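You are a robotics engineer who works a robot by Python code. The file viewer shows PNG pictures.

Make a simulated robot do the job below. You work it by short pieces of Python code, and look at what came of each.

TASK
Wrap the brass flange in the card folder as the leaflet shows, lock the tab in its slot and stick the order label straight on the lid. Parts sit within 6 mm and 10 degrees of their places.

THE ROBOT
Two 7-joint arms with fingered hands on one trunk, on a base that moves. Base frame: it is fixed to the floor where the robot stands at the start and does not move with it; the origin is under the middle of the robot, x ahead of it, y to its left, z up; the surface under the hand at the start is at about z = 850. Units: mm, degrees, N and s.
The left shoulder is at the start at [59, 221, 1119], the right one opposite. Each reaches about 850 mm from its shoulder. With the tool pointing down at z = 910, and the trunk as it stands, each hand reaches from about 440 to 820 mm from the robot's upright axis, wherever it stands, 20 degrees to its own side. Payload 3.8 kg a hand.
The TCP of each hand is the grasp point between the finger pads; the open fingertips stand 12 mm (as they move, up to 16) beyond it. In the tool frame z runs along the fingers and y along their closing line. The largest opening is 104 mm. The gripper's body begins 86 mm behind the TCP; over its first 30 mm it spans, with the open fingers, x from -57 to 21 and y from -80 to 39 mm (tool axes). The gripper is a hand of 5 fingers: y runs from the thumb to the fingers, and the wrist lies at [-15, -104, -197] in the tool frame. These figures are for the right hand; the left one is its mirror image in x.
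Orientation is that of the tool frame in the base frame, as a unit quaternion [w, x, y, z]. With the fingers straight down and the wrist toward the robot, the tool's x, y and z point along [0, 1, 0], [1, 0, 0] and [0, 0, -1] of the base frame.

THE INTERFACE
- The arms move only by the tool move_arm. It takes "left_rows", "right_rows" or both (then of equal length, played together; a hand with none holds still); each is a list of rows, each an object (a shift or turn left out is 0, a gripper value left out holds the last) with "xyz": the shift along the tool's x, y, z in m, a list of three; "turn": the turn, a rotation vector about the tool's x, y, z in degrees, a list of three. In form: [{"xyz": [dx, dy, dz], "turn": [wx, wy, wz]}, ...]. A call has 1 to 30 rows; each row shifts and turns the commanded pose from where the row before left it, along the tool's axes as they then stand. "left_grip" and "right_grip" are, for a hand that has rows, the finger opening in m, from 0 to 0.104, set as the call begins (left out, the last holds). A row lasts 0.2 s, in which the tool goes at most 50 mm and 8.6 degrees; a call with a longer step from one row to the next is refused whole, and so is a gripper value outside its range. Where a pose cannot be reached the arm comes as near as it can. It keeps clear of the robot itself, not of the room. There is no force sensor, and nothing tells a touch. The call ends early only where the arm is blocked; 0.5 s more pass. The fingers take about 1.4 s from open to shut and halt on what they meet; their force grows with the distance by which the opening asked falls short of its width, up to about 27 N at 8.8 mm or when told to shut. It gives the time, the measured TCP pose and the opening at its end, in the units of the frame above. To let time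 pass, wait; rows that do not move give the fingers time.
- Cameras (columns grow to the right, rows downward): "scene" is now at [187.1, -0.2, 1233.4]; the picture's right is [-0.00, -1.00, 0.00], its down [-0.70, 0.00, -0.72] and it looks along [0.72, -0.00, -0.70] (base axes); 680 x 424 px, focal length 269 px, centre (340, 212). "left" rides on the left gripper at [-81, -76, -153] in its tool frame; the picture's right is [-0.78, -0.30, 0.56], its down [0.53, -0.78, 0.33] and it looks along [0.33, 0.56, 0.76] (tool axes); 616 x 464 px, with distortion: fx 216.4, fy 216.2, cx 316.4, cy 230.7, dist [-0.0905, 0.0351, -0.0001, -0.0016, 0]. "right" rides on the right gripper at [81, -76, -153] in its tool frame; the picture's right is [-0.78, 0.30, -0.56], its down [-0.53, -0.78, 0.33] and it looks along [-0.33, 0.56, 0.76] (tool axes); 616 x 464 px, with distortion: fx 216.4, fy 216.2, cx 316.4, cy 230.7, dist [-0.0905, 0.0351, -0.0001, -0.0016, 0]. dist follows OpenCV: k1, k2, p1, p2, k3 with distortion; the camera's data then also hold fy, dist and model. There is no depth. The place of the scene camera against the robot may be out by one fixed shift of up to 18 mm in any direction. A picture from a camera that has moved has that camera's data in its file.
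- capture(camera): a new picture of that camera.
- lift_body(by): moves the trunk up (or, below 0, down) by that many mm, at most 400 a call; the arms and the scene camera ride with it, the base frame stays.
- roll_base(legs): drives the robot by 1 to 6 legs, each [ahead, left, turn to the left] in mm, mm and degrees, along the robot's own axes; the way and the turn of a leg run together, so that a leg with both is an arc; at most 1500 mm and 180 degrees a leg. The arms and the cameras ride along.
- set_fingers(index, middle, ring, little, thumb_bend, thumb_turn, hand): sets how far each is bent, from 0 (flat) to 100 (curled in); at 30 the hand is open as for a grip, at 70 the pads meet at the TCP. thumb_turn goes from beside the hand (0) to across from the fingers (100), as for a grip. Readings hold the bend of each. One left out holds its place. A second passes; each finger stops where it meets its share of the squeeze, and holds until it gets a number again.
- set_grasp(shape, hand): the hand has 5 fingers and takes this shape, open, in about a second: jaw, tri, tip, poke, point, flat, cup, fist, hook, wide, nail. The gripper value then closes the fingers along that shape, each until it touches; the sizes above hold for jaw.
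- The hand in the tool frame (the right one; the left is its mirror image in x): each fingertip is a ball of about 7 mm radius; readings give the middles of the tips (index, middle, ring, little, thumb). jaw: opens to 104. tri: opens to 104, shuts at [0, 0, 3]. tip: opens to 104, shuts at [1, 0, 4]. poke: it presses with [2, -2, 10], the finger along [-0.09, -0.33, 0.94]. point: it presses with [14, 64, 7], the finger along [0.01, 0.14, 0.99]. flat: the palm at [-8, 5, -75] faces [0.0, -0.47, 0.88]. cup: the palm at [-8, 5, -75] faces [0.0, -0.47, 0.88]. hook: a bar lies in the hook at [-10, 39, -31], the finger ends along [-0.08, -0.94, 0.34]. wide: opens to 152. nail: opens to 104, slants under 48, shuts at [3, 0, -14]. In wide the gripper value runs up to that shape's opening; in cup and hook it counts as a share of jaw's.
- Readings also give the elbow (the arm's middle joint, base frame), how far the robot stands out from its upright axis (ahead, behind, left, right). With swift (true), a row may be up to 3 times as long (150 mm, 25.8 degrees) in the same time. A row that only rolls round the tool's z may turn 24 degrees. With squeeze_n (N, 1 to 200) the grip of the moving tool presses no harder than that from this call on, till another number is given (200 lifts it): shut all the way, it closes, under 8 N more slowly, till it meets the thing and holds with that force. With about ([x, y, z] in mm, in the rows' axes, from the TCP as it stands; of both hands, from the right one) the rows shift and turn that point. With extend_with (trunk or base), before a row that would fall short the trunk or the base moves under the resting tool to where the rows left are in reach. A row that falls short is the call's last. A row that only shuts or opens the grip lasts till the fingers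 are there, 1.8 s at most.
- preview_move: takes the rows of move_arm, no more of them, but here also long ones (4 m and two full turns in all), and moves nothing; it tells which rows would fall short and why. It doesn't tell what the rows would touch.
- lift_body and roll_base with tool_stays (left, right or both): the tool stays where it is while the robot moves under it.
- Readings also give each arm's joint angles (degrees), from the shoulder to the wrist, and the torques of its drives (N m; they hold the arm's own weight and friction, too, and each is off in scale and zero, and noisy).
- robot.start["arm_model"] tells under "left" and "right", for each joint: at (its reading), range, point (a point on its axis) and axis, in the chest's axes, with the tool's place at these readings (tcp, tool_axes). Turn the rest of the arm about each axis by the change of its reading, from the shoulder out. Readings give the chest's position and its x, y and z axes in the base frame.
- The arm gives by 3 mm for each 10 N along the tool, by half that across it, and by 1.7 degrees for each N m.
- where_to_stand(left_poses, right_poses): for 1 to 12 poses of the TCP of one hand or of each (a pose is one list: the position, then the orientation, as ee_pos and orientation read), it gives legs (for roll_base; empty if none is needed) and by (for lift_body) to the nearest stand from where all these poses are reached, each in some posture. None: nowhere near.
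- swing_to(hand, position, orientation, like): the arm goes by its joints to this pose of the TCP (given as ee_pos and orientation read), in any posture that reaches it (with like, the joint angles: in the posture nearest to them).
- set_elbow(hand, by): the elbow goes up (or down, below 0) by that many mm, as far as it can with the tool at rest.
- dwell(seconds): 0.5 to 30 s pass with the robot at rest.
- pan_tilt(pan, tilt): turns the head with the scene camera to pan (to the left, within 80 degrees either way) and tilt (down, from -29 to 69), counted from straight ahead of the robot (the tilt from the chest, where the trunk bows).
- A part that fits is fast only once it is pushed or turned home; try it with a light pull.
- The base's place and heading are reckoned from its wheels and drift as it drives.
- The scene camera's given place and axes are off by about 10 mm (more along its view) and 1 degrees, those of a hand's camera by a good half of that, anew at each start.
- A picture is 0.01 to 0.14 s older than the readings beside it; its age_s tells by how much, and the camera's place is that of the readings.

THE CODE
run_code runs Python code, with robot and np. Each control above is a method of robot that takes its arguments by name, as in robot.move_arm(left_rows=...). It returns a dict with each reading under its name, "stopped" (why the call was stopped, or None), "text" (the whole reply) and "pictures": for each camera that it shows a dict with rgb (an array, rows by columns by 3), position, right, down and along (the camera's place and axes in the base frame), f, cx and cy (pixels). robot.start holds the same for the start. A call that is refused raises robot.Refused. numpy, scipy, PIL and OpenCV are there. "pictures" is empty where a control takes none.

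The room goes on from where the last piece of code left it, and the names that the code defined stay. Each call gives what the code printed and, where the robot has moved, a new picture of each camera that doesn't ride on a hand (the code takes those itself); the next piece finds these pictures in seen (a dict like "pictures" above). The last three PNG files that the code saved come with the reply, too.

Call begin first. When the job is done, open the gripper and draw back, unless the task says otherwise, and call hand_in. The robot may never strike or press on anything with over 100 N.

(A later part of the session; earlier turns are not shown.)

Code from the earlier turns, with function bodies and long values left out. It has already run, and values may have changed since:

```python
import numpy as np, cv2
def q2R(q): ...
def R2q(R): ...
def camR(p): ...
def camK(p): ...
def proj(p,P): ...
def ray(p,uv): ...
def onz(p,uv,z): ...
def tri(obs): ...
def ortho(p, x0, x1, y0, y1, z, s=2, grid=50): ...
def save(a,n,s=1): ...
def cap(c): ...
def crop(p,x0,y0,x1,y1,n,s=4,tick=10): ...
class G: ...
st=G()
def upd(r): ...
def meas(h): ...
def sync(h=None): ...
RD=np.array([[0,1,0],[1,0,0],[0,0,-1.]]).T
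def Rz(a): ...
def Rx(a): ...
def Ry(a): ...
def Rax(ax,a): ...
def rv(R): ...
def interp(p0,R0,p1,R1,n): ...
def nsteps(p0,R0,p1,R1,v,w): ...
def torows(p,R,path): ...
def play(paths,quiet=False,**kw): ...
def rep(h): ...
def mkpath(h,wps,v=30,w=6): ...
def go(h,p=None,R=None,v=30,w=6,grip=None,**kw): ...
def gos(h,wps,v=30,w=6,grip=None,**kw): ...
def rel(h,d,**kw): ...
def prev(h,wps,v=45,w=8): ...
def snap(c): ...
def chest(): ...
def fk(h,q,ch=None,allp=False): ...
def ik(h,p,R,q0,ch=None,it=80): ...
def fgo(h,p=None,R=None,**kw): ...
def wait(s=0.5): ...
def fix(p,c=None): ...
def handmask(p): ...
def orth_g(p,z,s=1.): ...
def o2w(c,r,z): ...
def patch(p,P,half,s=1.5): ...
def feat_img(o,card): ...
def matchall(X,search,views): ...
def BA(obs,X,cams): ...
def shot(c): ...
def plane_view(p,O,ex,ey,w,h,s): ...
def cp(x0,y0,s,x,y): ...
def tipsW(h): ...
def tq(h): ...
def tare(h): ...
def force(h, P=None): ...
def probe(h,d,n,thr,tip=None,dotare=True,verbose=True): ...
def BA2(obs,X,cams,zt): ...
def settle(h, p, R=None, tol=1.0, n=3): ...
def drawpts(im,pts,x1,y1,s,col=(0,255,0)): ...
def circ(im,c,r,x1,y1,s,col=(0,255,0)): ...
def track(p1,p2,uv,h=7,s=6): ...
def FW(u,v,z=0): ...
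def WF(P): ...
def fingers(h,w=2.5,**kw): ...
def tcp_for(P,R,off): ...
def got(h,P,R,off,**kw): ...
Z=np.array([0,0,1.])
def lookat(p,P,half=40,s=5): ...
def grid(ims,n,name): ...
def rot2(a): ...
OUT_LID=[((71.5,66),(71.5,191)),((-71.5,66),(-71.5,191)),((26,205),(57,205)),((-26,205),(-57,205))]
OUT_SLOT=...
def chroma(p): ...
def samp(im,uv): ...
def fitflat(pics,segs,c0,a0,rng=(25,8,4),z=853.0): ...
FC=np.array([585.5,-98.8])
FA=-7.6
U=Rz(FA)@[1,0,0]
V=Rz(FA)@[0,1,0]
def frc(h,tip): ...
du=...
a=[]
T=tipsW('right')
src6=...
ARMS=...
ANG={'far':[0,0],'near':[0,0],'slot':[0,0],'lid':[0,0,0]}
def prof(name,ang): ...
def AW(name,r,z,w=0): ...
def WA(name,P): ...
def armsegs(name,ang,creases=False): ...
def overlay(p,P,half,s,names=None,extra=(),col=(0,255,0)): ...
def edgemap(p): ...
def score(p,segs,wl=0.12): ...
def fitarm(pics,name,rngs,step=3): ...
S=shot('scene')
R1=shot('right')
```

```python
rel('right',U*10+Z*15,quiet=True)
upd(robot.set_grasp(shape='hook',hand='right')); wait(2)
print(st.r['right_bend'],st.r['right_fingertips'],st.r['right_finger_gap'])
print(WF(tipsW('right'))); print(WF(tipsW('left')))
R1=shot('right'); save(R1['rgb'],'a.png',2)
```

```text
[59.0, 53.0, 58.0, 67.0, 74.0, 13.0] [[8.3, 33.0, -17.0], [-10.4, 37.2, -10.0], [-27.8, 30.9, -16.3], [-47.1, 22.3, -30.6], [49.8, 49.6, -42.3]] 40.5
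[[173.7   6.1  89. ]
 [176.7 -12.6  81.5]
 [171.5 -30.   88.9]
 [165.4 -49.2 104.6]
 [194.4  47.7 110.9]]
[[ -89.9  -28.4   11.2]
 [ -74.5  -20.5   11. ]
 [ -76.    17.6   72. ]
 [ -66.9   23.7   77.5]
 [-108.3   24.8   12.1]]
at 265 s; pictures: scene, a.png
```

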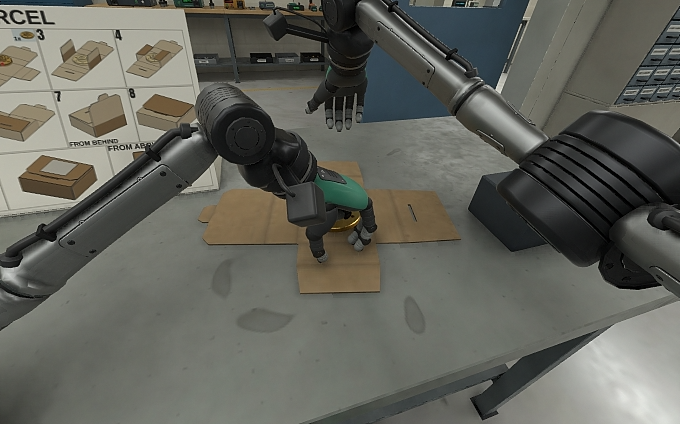

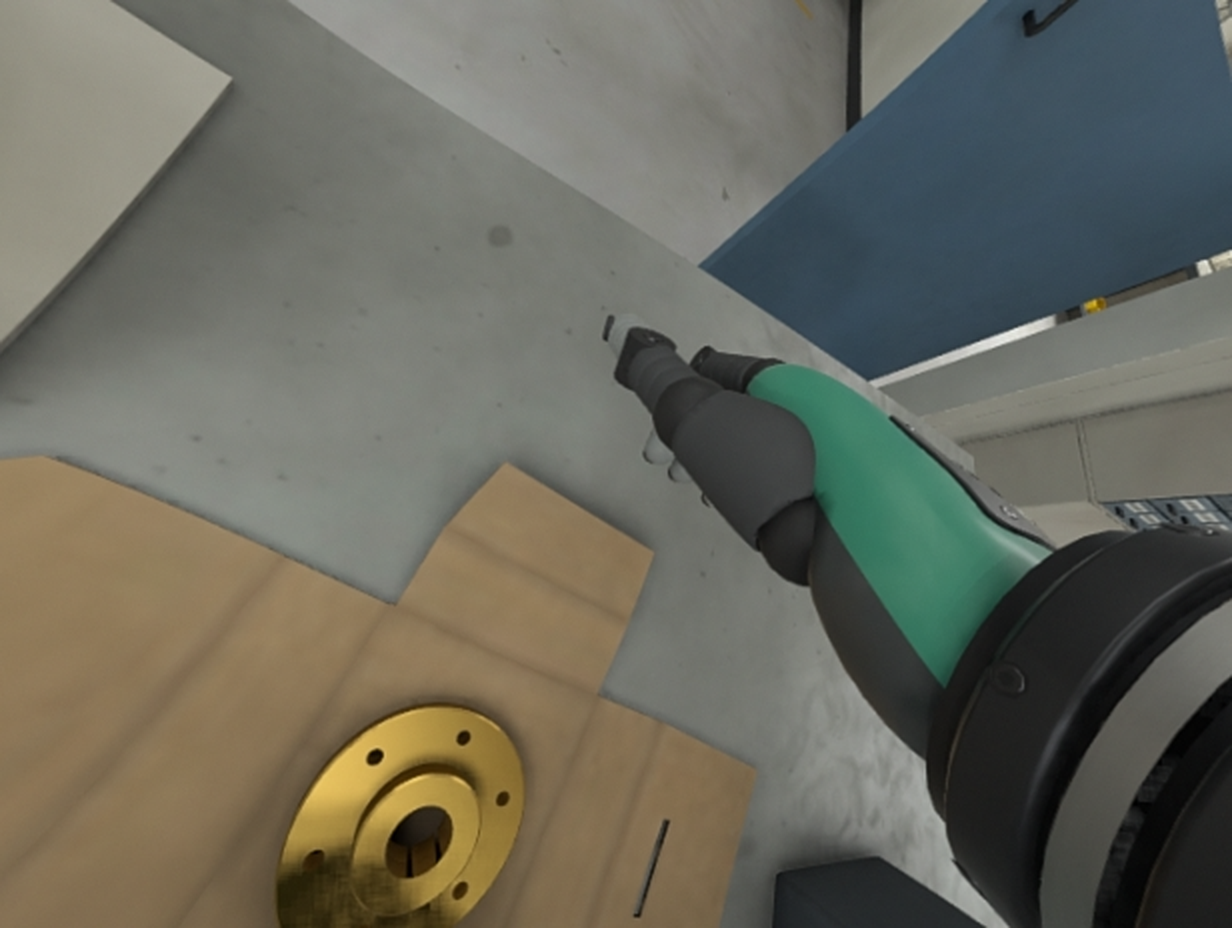

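```python
fingers('right',index=64,middle=64,ring=100,little=100,w=1.5)
rel('left',[0,0,25],v=10,quiet=True)
Rl=Rz(-75)@RD
go('left',FW(-135,0,19),Rl,v=10)
probe('left',[0,0,-2],10,11,verbose=False); print(force('left'),WF(tipsW('left')))
S=shot('scene'); R1=shot('right')
c,a=fitflat([S,R1],OUT_LID+OUT_SLOT,FC,FA,rng=(6,4))
```

```text
right [65.0, 64.0, 100.0, 100.0, 74.0, 13.0] [[5.5, 13.2, 4.1], [-11.0, 15.8, 3.7], [-25.3, -8.4, -62.2], [-39.3, -10.1, -67.5], [49.8, 49.6, -42.3]]
left at [453.2 -81.4 869.7] err [ 1.5 -0.5  0.4] rot [ 0.1  0.2 -0.1] gap 40.6 j [ 73  20 -55 109  67 -82  -1]
[ 1.4  1.1 11.1] [[-132.6  -27.7   10.9]
 [-114.9  -20.1    9.9]
 [-113.6   17.6   70.8]
 [-104.    23.    76.3]
 [-145.8   26.9   11.6]]
folder [583.8 -99.5] -8.22 n 81 med 0.65
at 273 s; pictures: scene
```

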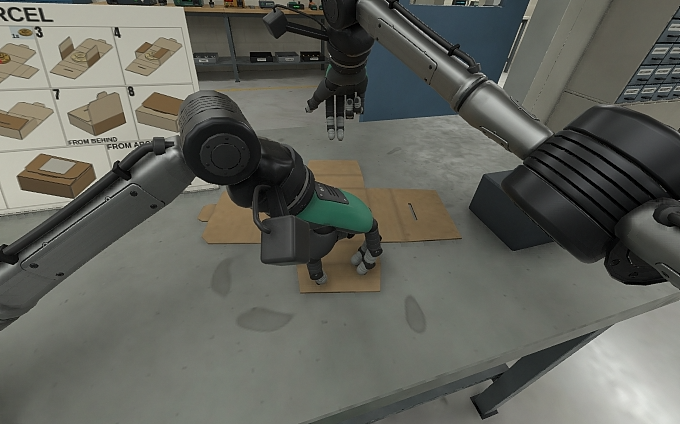

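```python
FC=np.array([584.5,-99.]); FA=-7.9
U=Rz(FA)@[1,0,0]; V=Rz(FA)@[0,1,0]
IM=np.mean(st.r['right_fingertips'][:2],0)
Rf=Rz(FA)@Ry(8)@RD
sync('right')
got('right',FW(174,0,50),Rf,IM); got('right',FW(174,0,14),Rf,IM,v=10); tare('right')
probe('right',[0,0,-1.3],8,1.2,tip=1)
rel('right',[0,0,1.0],quiet=True)
a=[]
for du in (10,7,7):
    rel('right',-U*du,v=3,quiet=True); T=tipsW('right'); print(WF(T[:2].mean(0)),force('right',T[0]))
    R1=shot('right'); S=shot('scene'); a.append(lookat(R1,FW(130,30,10),70,3.5))
fitarm([S,R1],'far',[(0,30),(0,20)],2)
grid(a,3,'a.png')
```

```text
right at [ 743.9 -118.6  907.7] err [1.  0.  1.8] rot [-0.   0.3  0. ] gap 56.6 j [ 97  10 -55  44  43 -83  34]
right at [ 743.8 -115.7  870.4] err [0.9 2.9 0.5] rot [-0.1  0.1  0. ] gap 56.6 j [ 93  10 -55  45  42 -80  35]
cmd [ 742.9 -118.6  868.6] e [0.2 2.8 1.8] tip [ 756.6 -128.8  864.5] F [ 0.4  0.2 -0.1]
cmd [ 742.9 -118.6  867.3] e [-0.1  2.2 -0.8] tip [ 756.3 -129.4  860.6] F [ 0.4  0.2 -0.1]
cmd [ 742.9 -118.6  866. ] e [0.7 3.6 0.5] tip [ 757.1 -128.   860.6] F [ 0.4  0.1 -0.1]
cmd [ 742.9 -118.6  864.7] e [-1.1  3.3  1.2] tip [ 755.3 -128.3  860. ] F [0.4 0.3 0.2]
cmd [ 742.9 -118.6  863.4] e [1.4 2.9 1.1] tip [ 757.8 -128.7  858.6] F [ 0.7 -0.1  0.7]
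cmd [ 742.9 -118.6  862.1] e [0.9 2.8 2.7] tip [ 756.5 -128.6  860.2] F [1.  0.5 3. ]
[167.1   0.9   8.5] [0.6 0.9 1.3]
[157.2   3.1   9.6] [0.3 0.8 1.2]
[150.    1.6   9.4] [1.2 0.7 1.2]
far [19.2, -2.8] score 16.04 profile [ 71.5   1.6 112.1  15.7 154.3  28.2]
at 284 s; pictures: scene, a.png
```

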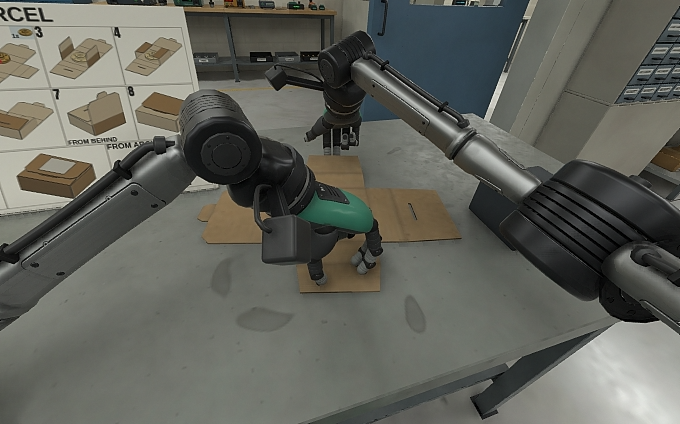

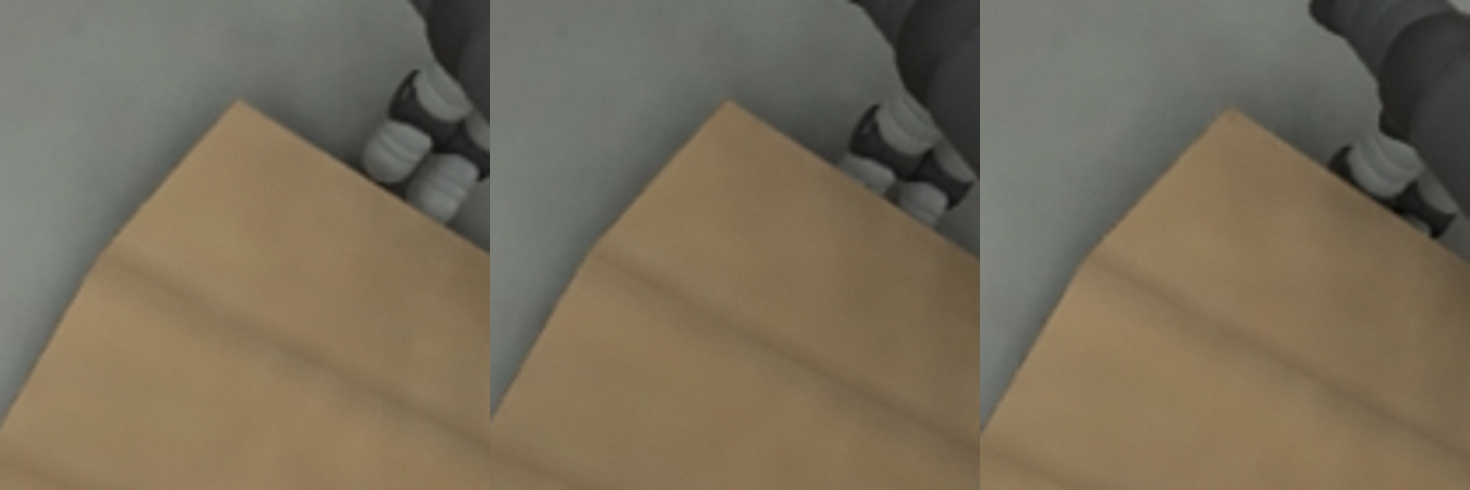

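```python
def arc(h,name,R,off,r,a0,a1,c=None,w=0,step=6,**kw):
    c=np.array([ARMS[name][1],1.6]) if c is None else np.array(c)
    n=max(1,int(np.ceil(abs(a1-a0)/step))); rs=np.linspace(*r,n+1) if np.ndim(r) else np.full(n+1,r)
    path=[(tcp_for(AW(name,c[0]+rr*np.cos(t),c[1]+rr*np.sin(t),w),R,off),R) for t,rr in zip(np.radians(np.linspace(a0,a1,n+1))[1:],rs[1:])]
    return gos(h,path,v=12,quiet=True,**kw)
a=[]; t0=6
for t1,r in [(25,(79,77)),(45,(77,74)),(65,(74,72)),(85,72)]:
    arc('right','far',Rf,IM,r,t0,t1); t0=t1
    T=tipsW('right'); print(t1,WA('far',T[:2].mean(0)),force('right',T[0]))
    R1=shot('right'); S=shot('scene')
    fitarm([S,R1],'far',[(t1-10,t1+15),(-6,24)],3)
    a.append(overlay(R1,FW(90,30,30),100,2.5,['far']))
grid(a,2,'a.png')
```

```text
25 [145.   33.6   1. ] [ 1.2  0.5 -0.8]
far [27.0, 7.8] score 17.0 profile [ 71.5   1.6 109.8  21.1 145.9  46.2]
45 [127.3  52.6   1.9] [ 2.6 -0.  -1.1]
far [45.4, 8.8] score 16.84 profile [ 71.5   1.6 101.7  32.2 127.4  67.9]
65 [103.1  68.2   3.9] [1.9 0.6 0.1]
far [66.2, 11.0] score 18.12 profile [71.5  1.6 88.9 40.9 98.6 83.8]
85 [79.8 73.1  2.2] [1.3 1.4 0.3]
far [85.2, 13.4] score 20.06 profile [71.5  1.6 75.1 44.4 68.5 88. ]
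at 290 s; pictures: scene, a.png
```

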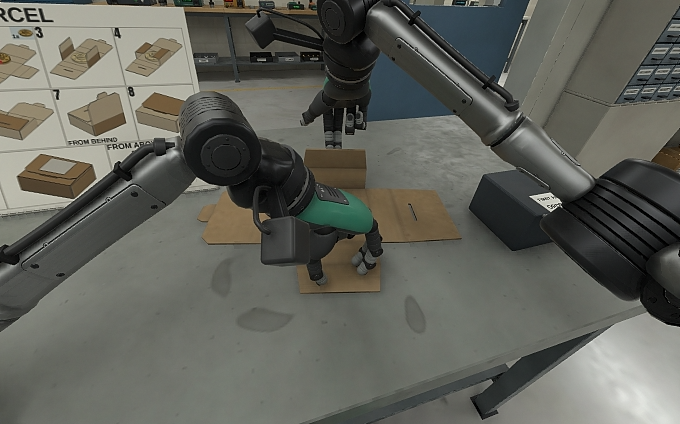

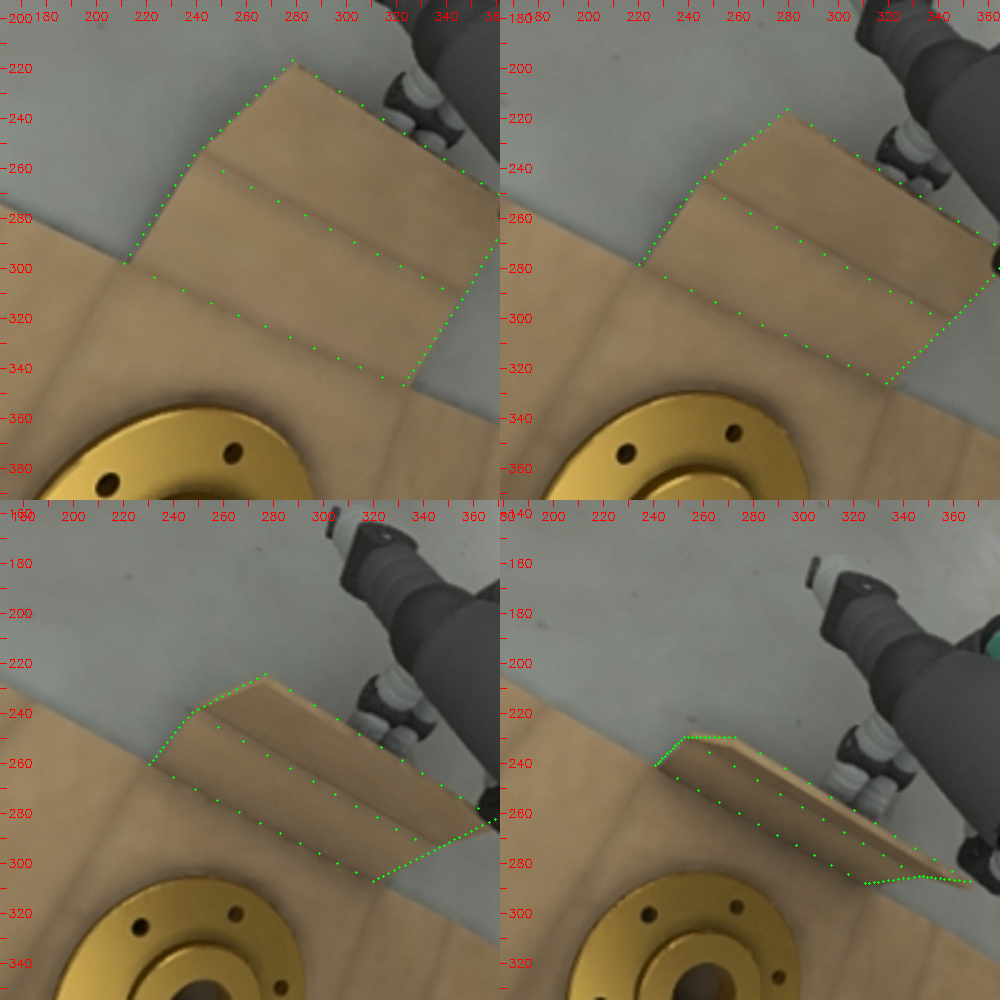

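```python
a=[]
for t1,r in [(97,72),(108,71)]:
    arc('right','far',Rf,IM,r,t0,t1); t0=t1
    T=tipsW('right'); print(t1,WA('far',T[:2].mean(0)),force('right',T[0]))
    R1=shot('right'); S=shot('scene')
    fitarm([S,R1],'far',[(85,t1+8),(0,45)],3)
    a.append(overlay(R1,FW(70,30,40),90,3,['far'])); a.append(overlay(S,FW(70,0,40),45,6,['far']))
grid(a,2,'a.png')
```

```text
97 [62.2 74.6  3.8] [1.8 1.2 0.2]
far [93.6, 18.4] score 19.1 profile [71.5  1.6 68.8 44.5 52.3 85.3]
108 [47.8 69.6  2.5] [1.2 1.9 1.5]
far [103.8, 25.0] score 17.45 profile [71.5  1.6 61.2 43.4 33.7 77.6]
at 291 s; pictures: scene, a.png
```

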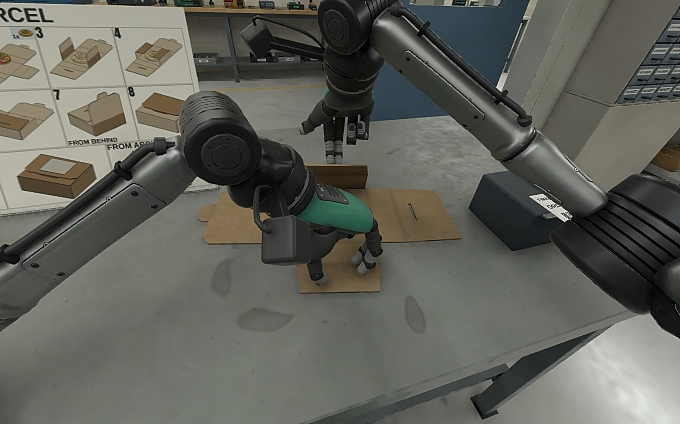

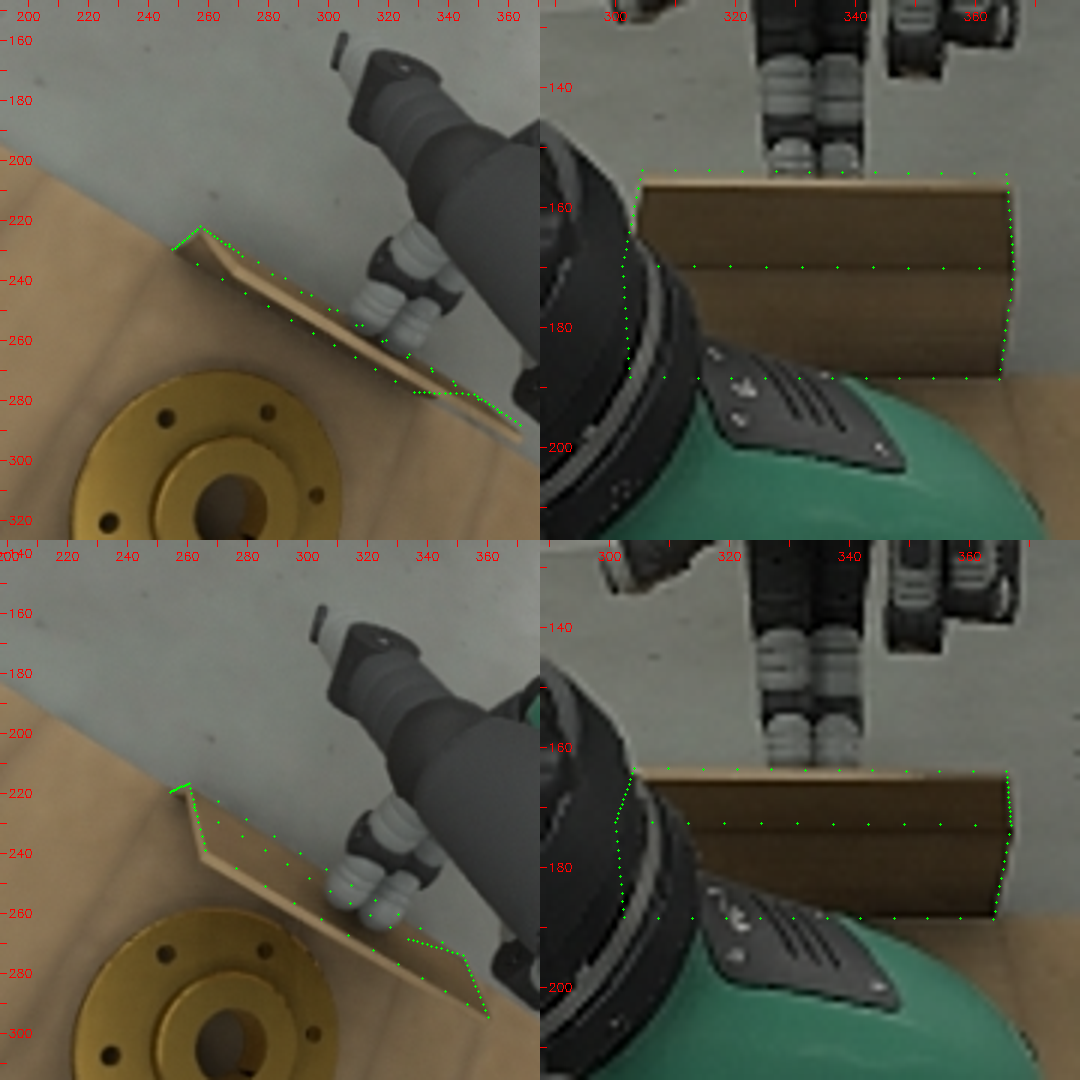

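```python
gos('right',[(tcp_for(AW('far',75,80),Rf,IM),Rf),(tcp_for(AW('far',125,80),Rf,IM),Rf)],v=8)
T=tipsW('right'); print(WA('far',T[:2].mean(0)),force('right',T[0]))
R1=shot('right'); S=shot('scene')
fitarm([S,R1],'far',[(50,100),(-6,30)],3)
a=[overlay(R1,FW(80,10,40),90,4,['far']),overlay(S,FW(70,0,40),45,8,['far'])]
wait(3); R1=shot('right'); S=shot('scene')
fitarm([S,R1],'far',[(ANG['far'][0]-6,ANG['far'][0]+6),(ANG['far'][1]-6,ANG['far'][1]+6)],2)
grid(a,2,'a.png')
```

```text
right at [ 695.7 -108.6  935.8] err [ 1.3  3.3 -0.1] rot [ 0.   0.2 -0.1] gap 57.3 j [ 94  17 -54  65  44 -94  42]
[123.2  80.    4.9] [-0.2  0.8  0.5]
far [72.2, 4.8] score 18.09 profile [71.5  1.6 84.6 42.5 94.5 85.4]
far [72.2, 4.8] score 18.25 profile [71.5  1.6 84.6 42.5 94.5 85.4]
at 297 s; pictures: scene, a.png
```

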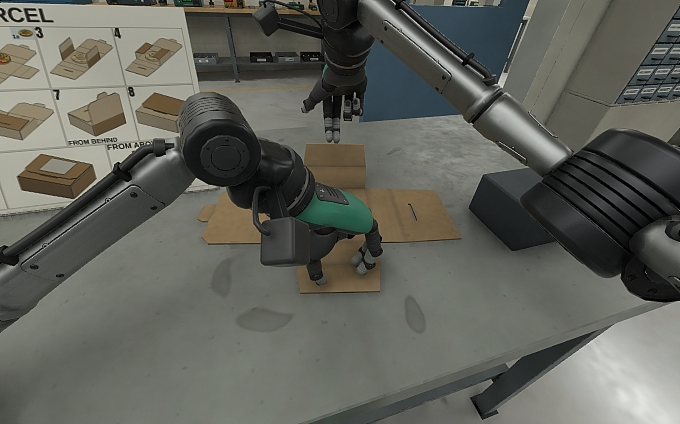

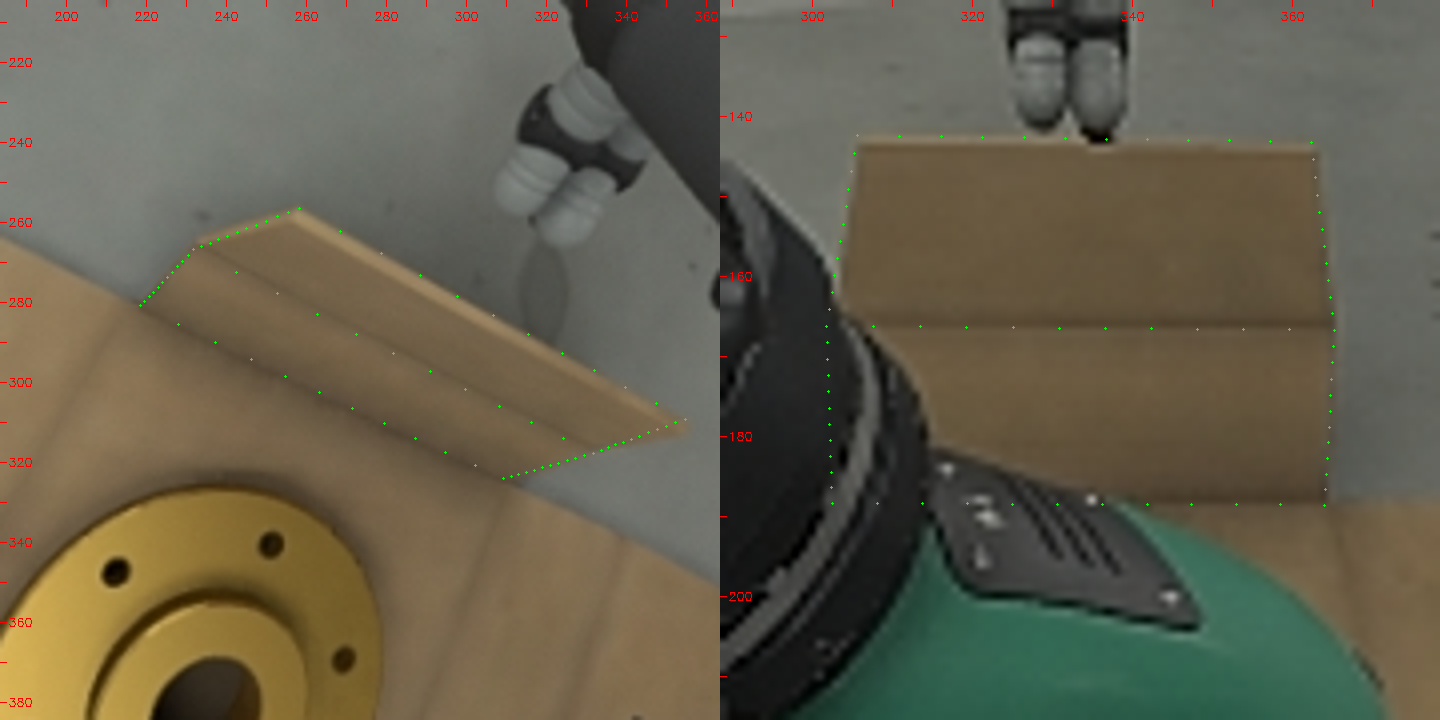

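```python
rel('left',[0,0,40],v=10,quiet=True)
sync('left'); go('left',[600,120,960],Rz(-35)@RD)
def fpt(name,t1,t2,d,rb=8.5,link=1):
    # finger centre touching the outer face of link at distance d from its crease
    P=prof(name,[t1,t2]+([0] if name=='lid' else [])); t=np.radians(t1+(t2 if link==1 else 0))
    return P[link]+d*np.array([np.cos(t),np.sin(t)])+rb*np.array([np.sin(t),-np.cos(t)])
Rf2=Rz(FA)@Ry(0)@RD
wps=[(72,5,30,Rf),(85,10,30,Rf),(97,16,30,Rf),(110,22,29,Rf2),(118,26,28,Rf2),(126,28,27,Rf2)]
gos('right',[(tcp_for(AW('far',*fpt('far',t1,t2,d)),R,IM),R) for t1,t2,d,R in wps],v=7,w=3)
T=tipsW('right'); print(WA('far',T[:2].mean(0)),fpt('far',126,28,27))
R1=shot('right'); S=shot('scene'); L=shot('left')
fitarm([S,R1,L],'far',[(105,135),(15,50)],3)
grid([overlay(R1,FW(40,10,40),90,3,['far']),overlay(S,FW(40,0,40),54,5),overlay(L,FW(40,0,40),54,5)],3,'a.png')
```

```text
left at [599.7 120.8 959.6] err [-0.3  0.8 -0.4] rot [-0.1 -0.1 -0.2] gap 38.4 j [ 80  36 -40  98  64 -89  10]
right at [597.9 -96.2 911.7] err [2.5 1.9 2. ] rot [-0.2  0.2 -0.1] gap 57.3 j [  82   30  -54  103   39 -100   59]
[25.3 57.6  3.7] [25.7 55.9]
far [130.2, 19.8] score 24.23 profile [71.5  1.6 43.7 34.4  5.6 56.4]
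at 304 s; pictures: scene, a.png
```

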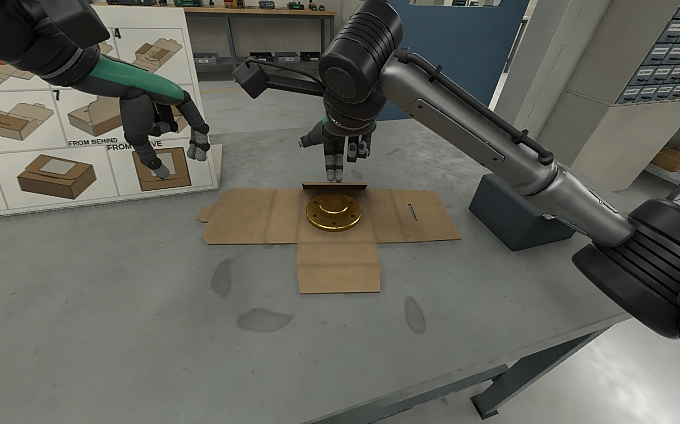

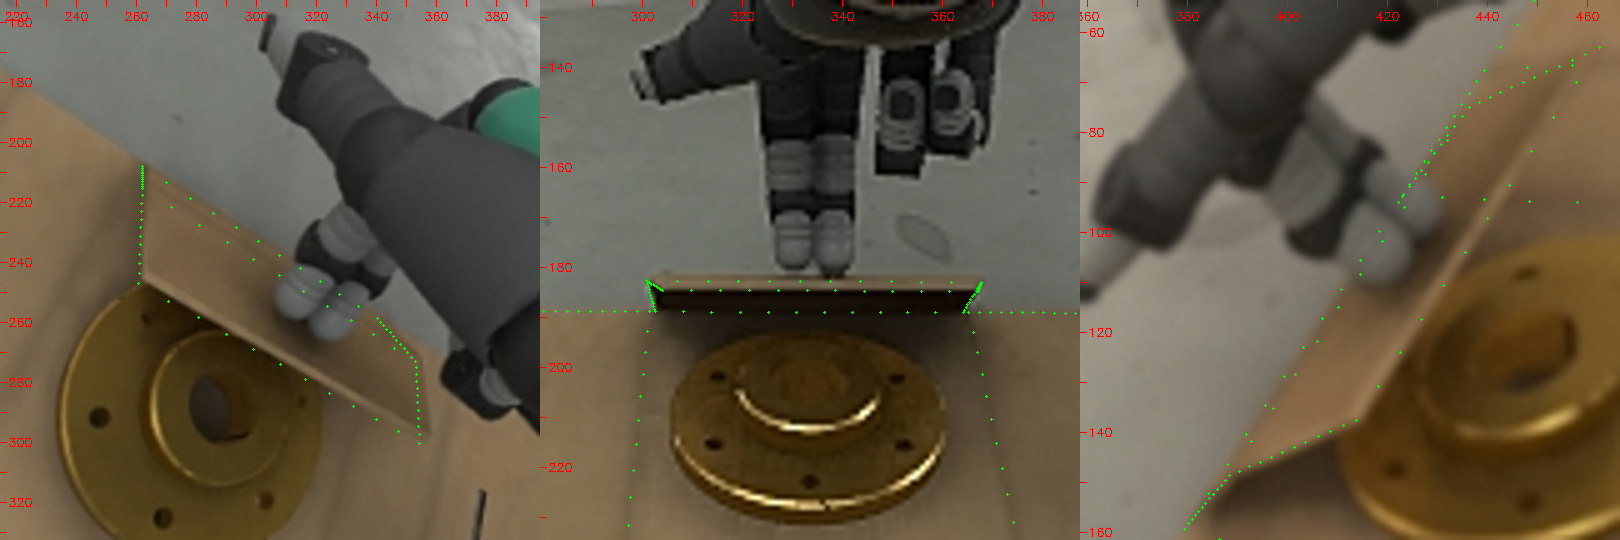

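```python
gos('right',[(tcp_for(AW('far',*p),Rf2,IM),Rf2) for p in [(45,68),(70,76),(105,80),(110,125)]],v=10)
go('right',[600,-230,1000],RD)
R1=shot('right'); S=shot('scene'); L=shot('left')
FC,FA=fitflat([S,R1,L],OUT_LID+OUT_SLOT,FC,FA,rng=(6,4))
fitarm([S,R1,L],'far',[(75,110),(-6,24)],3)
grid([overlay(R1,FW(40,10,40),90,3),overlay(S,FW(40,0,40),54,5),overlay(L,FW(40,0,40),90,3)],3,'a.png')
```

```text
right at [ 680.  -107.6  979.9] err [1.1 2.1 1.1] rot [-0.2  0.2 -0.1] gap 57.3 j [ 94  21 -52  78  40 -97  46]
right at [ 601.  -229.  1001.2] err [1.  1.  1.2] rot [0.1 0.1 0. ] gap 57.3 j [ 85  46 -40 102  56 -99  36]
folder [583.4 -98.7] -7.9 n 156 med 0.73
far [84.0, 14.6] score 32.45 profile [71.5  1.6 76.  44.4 69.4 87.9]
at 310 s; pictures: scene, a.png
```

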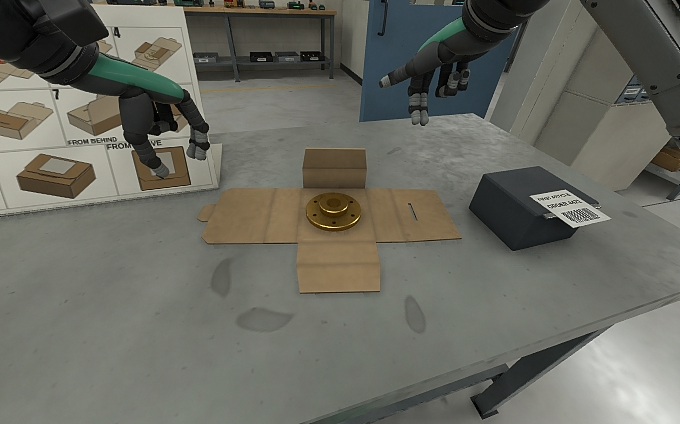

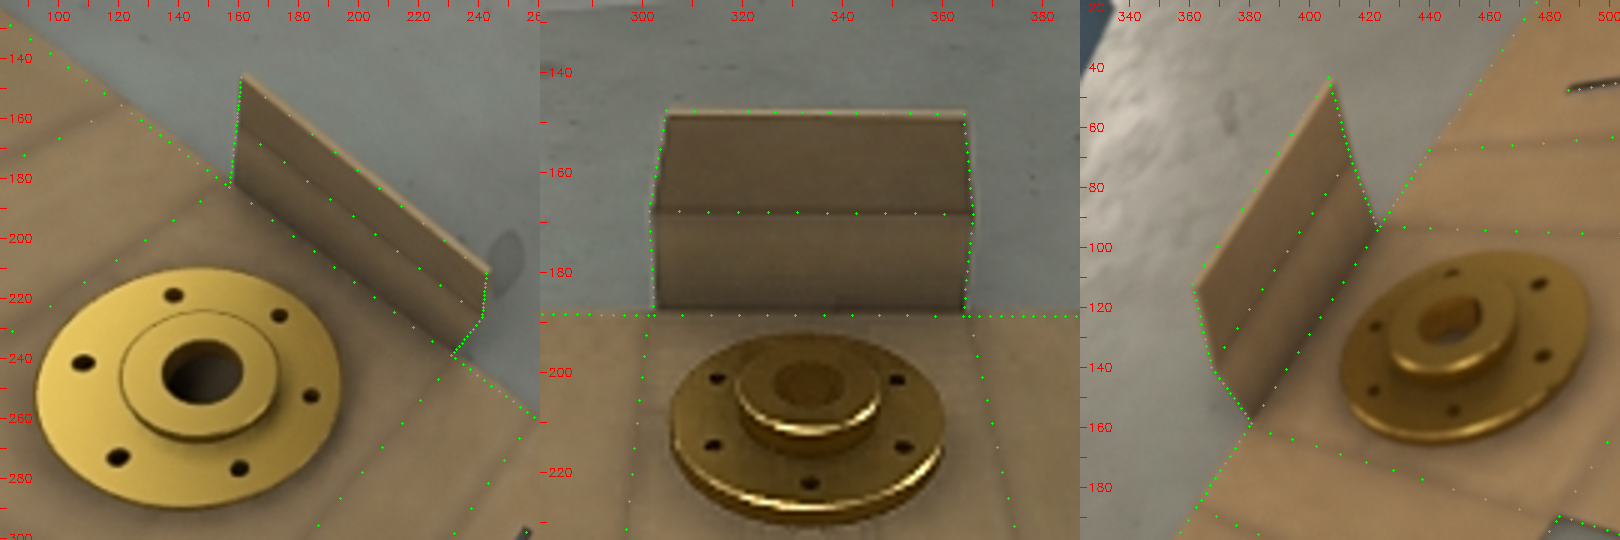

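```python
def flangefit(pics,c0=(0,0),z=13.4):
    # bolt holes (dark) on a 36 mm circle; folder frame
    out=[]
    for p in pics:
        g=cv2.GaussianBlur(np.log(p['rgb'].mean(2).astype(np.float32)+10),(0,0),.7); d=cv2.GaussianBlur(g,(0,0),3)-g
        def f(x):
            t=np.radians(x[2]+60*np.arange(6)); return np.minimum(samp(d,proj(p,[FW(x[0]+36*np.cos(k),x[1]+36*np.sin(k),z) for k in t])),.5).sum()
        best=max((f((u,v,a)),u,v,a) for u in np.arange(-8,8.1,1.5)+c0[0] for v in np.arange(-8,8.1,1.5)+c0[1] for a in range(-12,13,3))
        best=max((f((u,v,a)),u,v,a) for u in best[1]+np.arange(-1.5,1.6,.3) for v in best[2]+np.arange(-1.5,1.6,.3) for a in best[3]+np.arange(-2,3))
        out.append(best[1:]); print(p['cam'],np.round(best,1))
    return np.mean(out,0)
for p in (S,R1,L):
    FC,FA=fitflat([p],OUT_LID+OUT_SLOT,FC,FA,rng=(4,)); flangefit([p])
FC,FA=fitflat([S,R1,L],OUT_LID+OUT_SLOT,FC,FA,rng=(4,))
def fview(p,z,half=90,s=4,c=(0,0)):
    O=FW(c[0]+half,c[1]+half,z); Uv=Rz(FA)@[1,0,0]; Vv=Rz(FA)@[0,1,0]
    im=np.ascontiguousarray(plane_view(p,O,-Vv,-Uv,2*half,2*half,s))
    for k in range(-200,201,10):
        a=int((half+c[1]-k)*s); b=int((half+c[0]-k)*s)
        cv2.line(im,(a,0),(a,7),(255,0,0),1); cv2.line(im,(0,b),(7,b),(255,0,0),1)
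        if k%20==0: cv2.putText(im,str(k),(a-10,20),0,.4,(255,0,0),1); cv2.putText(im,str(k),(9,b+4),0,.4,(255,0,0),1)
    return im
grid([fview(R1,3.2),fview(R1,13.4)],2,'a.png')
```

```text
folder [582.2 -98.7] -7.88 n 51 med 0.26
scene [ 2.5  0.7  2.5 -1. ]
folder [585.1 -99.6] -8.02 n 49 med 0.04
right [ 3.  -0.5  5.5 -1. ]
folder [583.5 -98. ] -7.99 n 57 med 0.14
left [ 2.4 -2.9  3.7 -1. ]
folder [583.4 -98.7] -7.9 n 156 med 0.71
at 310 s; pictures: a.png
```

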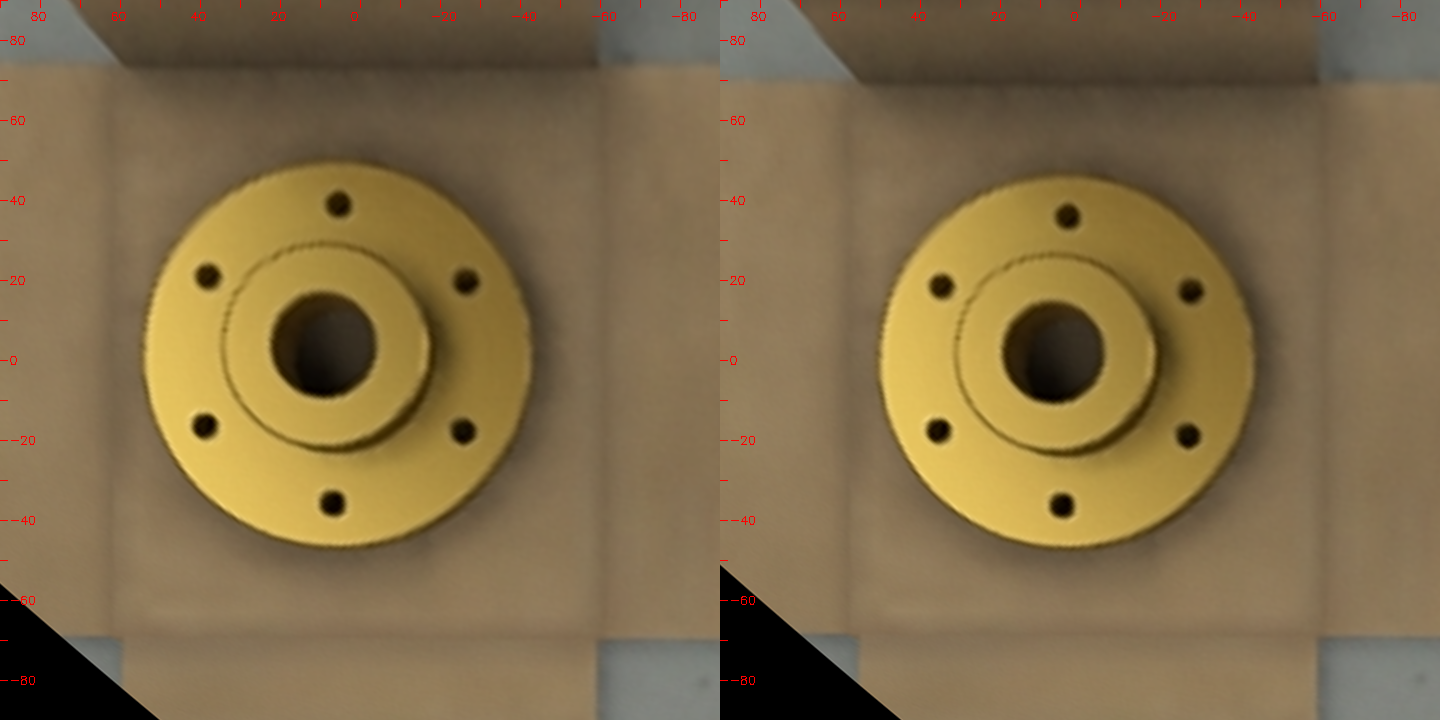

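```python
FC=np.array([584.3,-98.6]); FA=-7.95
U=Rz(FA)@[1,0,0]; V=Rz(FA)@[0,1,0]
Rh=Rz(FA+50)@RD
sync()
got('right',FW(10,-170,50),Rh,IM); got('right',FW(10,-170,16),Rh,IM,v=10)
probe('right',[0,0,-2],10,9,tip=0,verbose=False); print(force('right'),WF(tipsW('right')[:2]))
go('left',grip=66,quiet=True); wait(); TL=np.array(st.r['left_fingertips'][4])
Rl=Rz(FA-72)@RD
hub=np.array([-2.0,3.3]); dpush=-hub/np.linalg.norm(hub); dW=Rz(FA)@np.r_[dpush,0]
s0=hub-dpush*38
gos('left',[(tcp_for(FW(-30,110,110),Rl,TL),Rl),(tcp_for(FW(*s0,50),Rl,TL),Rl)])
got('left',FW(*s0,24),Rl,TL,v=8)
print(WF(tipsW('left')))
S=shot('scene'); L=shot('left'); R1=shot('right'); fl0=flangefit([S,R1])
grid([overlay(R1,FW(0,0,20),90,3),overlay(S,FW(0,0,20),54,5),overlay(L,FW(0,0,20),90,3)],3,'a.png')
```

```text
right at [ 557.2 -277.5  903.3] err [-0.7 -0.8 -0.5] rot [-0.  -0.4  0. ] gap 57.3 j [ 62  63 -30 103  85 -77 -13]
right at [ 559.5 -277.5  869.4] err [ 1.6 -0.8 -0.4] rot [-0.1 -0.2  0.6] gap 57.3 j [ 58  64 -31 103  84 -73 -15]
[ 1.4  2.1 10. ] [[   4.2 -166.7   10.1]
 [  13.5 -175.9    9.3]]
left at [ 575.7 -103.8  901.3] err [ 0.9 -3.  -2.1] rot [ 0.4 -0.1  0.4] gap 67.6 j [ 85   5 -51  71  73 -82 -26]
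left at [ 574.7 -101.7  876.4] err [-0.1 -0.9 -1. ] rot [ 0.2 -0.1  0.4] gap 67.6 j [ 83   6 -53  72  73 -80 -26]
[[ -4.1 -44.5  22.1]
 [ 11.1 -40.7  22.3]
 [ 12.8  10.3  82.6]
 [ 22.7  14.9  88.1]
 [-21.9  34.9  23.2]]
scene [ 1.9 -4.1  2.8  1. ]
right [ 1.5 -3.2  2.5 -2. ]
at 322 s; pictures: scene, a.png
```

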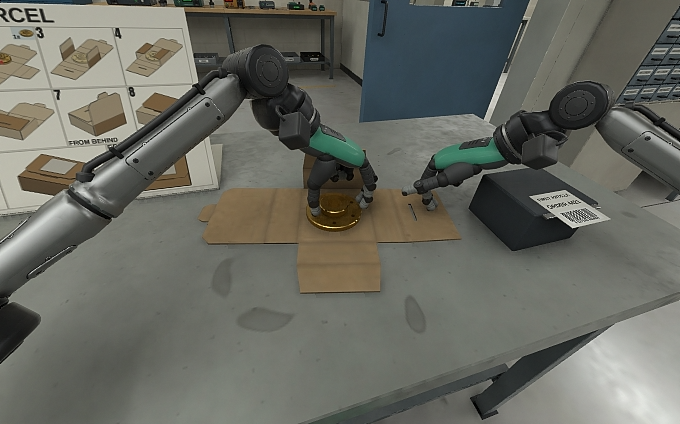

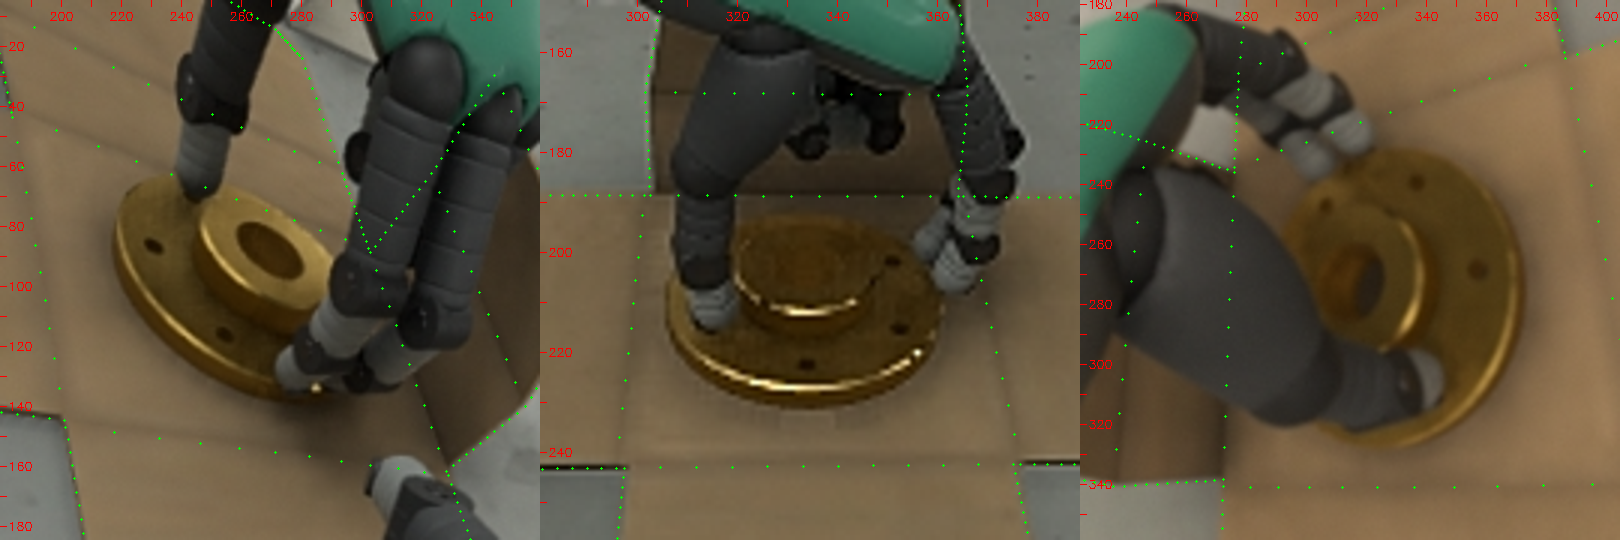

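```python
import io,contextlib
def quiet(f,*a,**k):
    with contextlib.redirect_stdout(io.StringIO()): return f(*a,**k)
f0=quiet(flangefit,[R1],(-3,2.5))
rel('left',dW*4,v=2,quiet=True)
for i in range(8):
    rel('left',dW*1.3,quiet=True)
    f=quiet(flangefit,[shot('right')],(-2,1.5)); print(WF(tipsW('left')[4]),f-f0)
    if (f-f0)[:2]@dpush>3.0: break
rel('left',-dW*6,v=2,quiet=True); rel('left',[0,0,30],v=10,quiet=True)
S=shot('scene'); L=shot('left'); R1=shot('right'); flangefit([S,R1,L])
grid([fview(L,3.2),fview(L,13.4)],2,'a.png')
```

```text
[-17.8  30.5  23.1] [0.4 0.8 1. ]
[-18.   29.9  23.7] [0.1 0.5 0. ]
[-16.4  31.3  24.6] [0.7 0.5 0. ]
[-15.9  28.   23.9] [ 0.1 -0.4  1. ]
[-14.6  28.4  23.1] [ 0.7 -1.6  1. ]
[-14.4  24.9  23.6] [ 2.8 -3.4  1. ]
scene [ 2.4 -0.8 -1.7  0. ]
right [1.8 0.4 0.7 0. ]
left [ 1.2 -1.1 -1.7 -1. ]
at 329 s; pictures: scene, a.png
```

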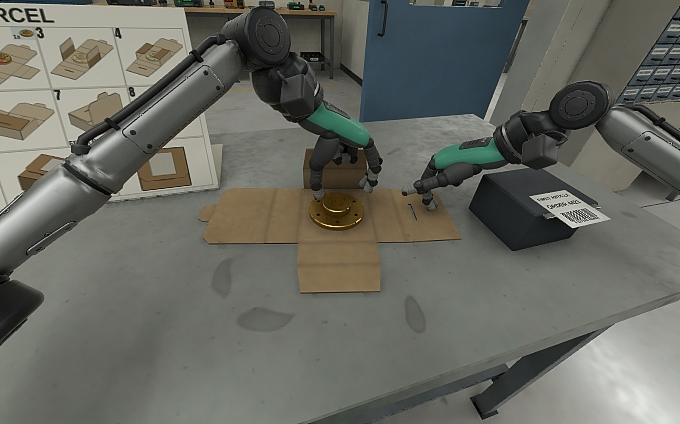

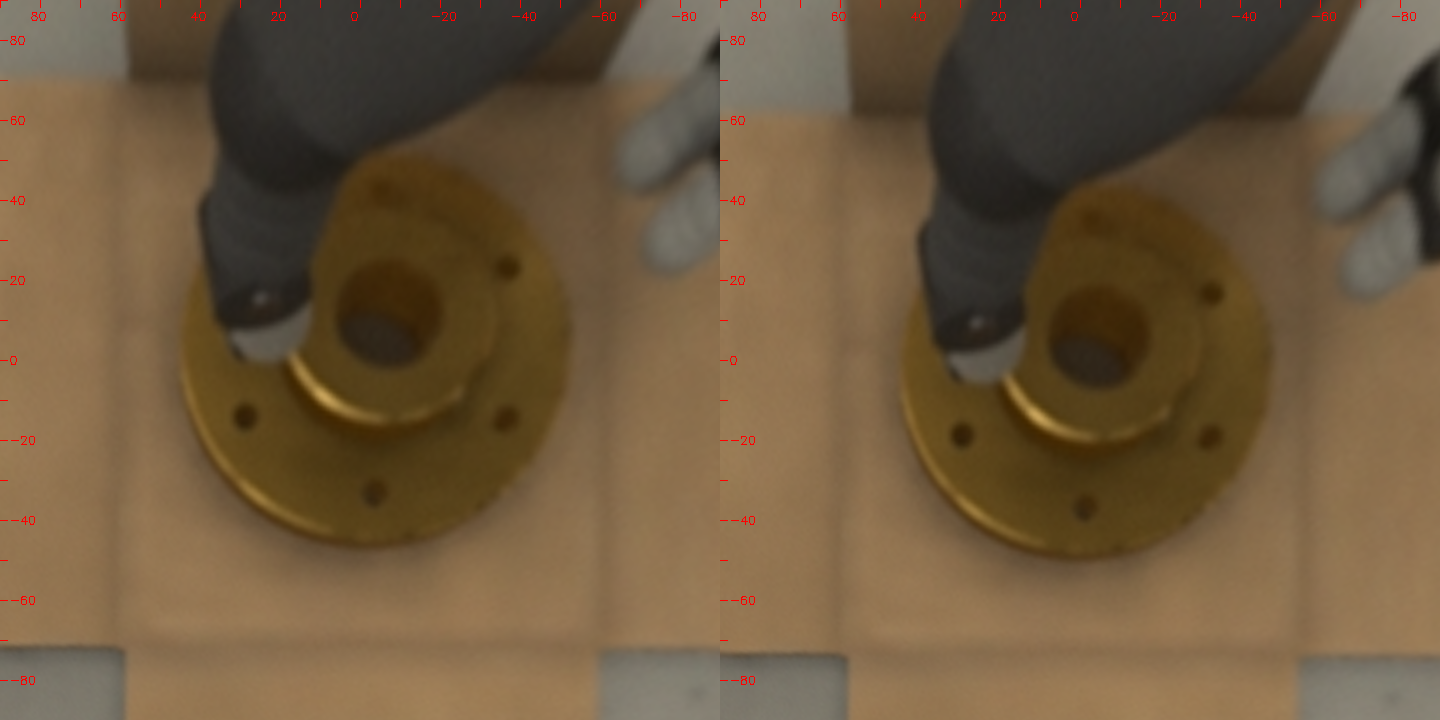

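```python
rel('right',[0,0,70],v=12,quiet=True)
go('right',[520,-240,960],Rz(10)@RD)
def thumbnail(h):
    upd(robot.set_grasp(shape='nail',hand=h)); go(h,grip=44,quiet=True); wait(2)
    fingers(h,index=97,middle=100,ring=100,little=100,w=1.5)
    return np.array(st.r[h+'_fingertips'][4])
TH=thumbnail('right')
Rn=Rz(FA)@Ry(-10)@RD
print(prev('right',[(tcp_for(FW(-172,0,50),Rn,TH),Rn),(tcp_for(FW(-172,0,8),Rn,TH),Rn)]))
q,e=ik('right',tcp_for(FW(-172,0,8),Rn,TH),Rn,st.r['right_joint angles']); print(q,e)
```

```text
right at [ 520.1 -240.8  959.5] err [ 0.1 -0.8 -0.5] rot [ 0.1 -0.4  0.3] gap 56.8 j [ 69  64 -32 122  67 -89  34]
right [97.0, 100.0, 100.0, 100.0, 40.0, 100.0] [[4.5, -10.2, -52.8], [-9.4, -7.5, -58.1], [-25.3, -9.9, -61.9], [-36.1, -10.0, -66.2], [0.9, -30.2, -14.5]]
every row is in reach
right fingertips at the last pose, as now bent (base frame): [[427.0, -73.0, 900.0], [427.0, -88.0, 905.0], [422.0, -102.0, 909.0], [419.0, -113.0, 913.0], [414.0, -75.0, 859.0]]
[  65.    39.2  -63.1  139.9   19.1 -110.    78.4] 0.0013433408051718911
at 339 s; pictures: scene
```

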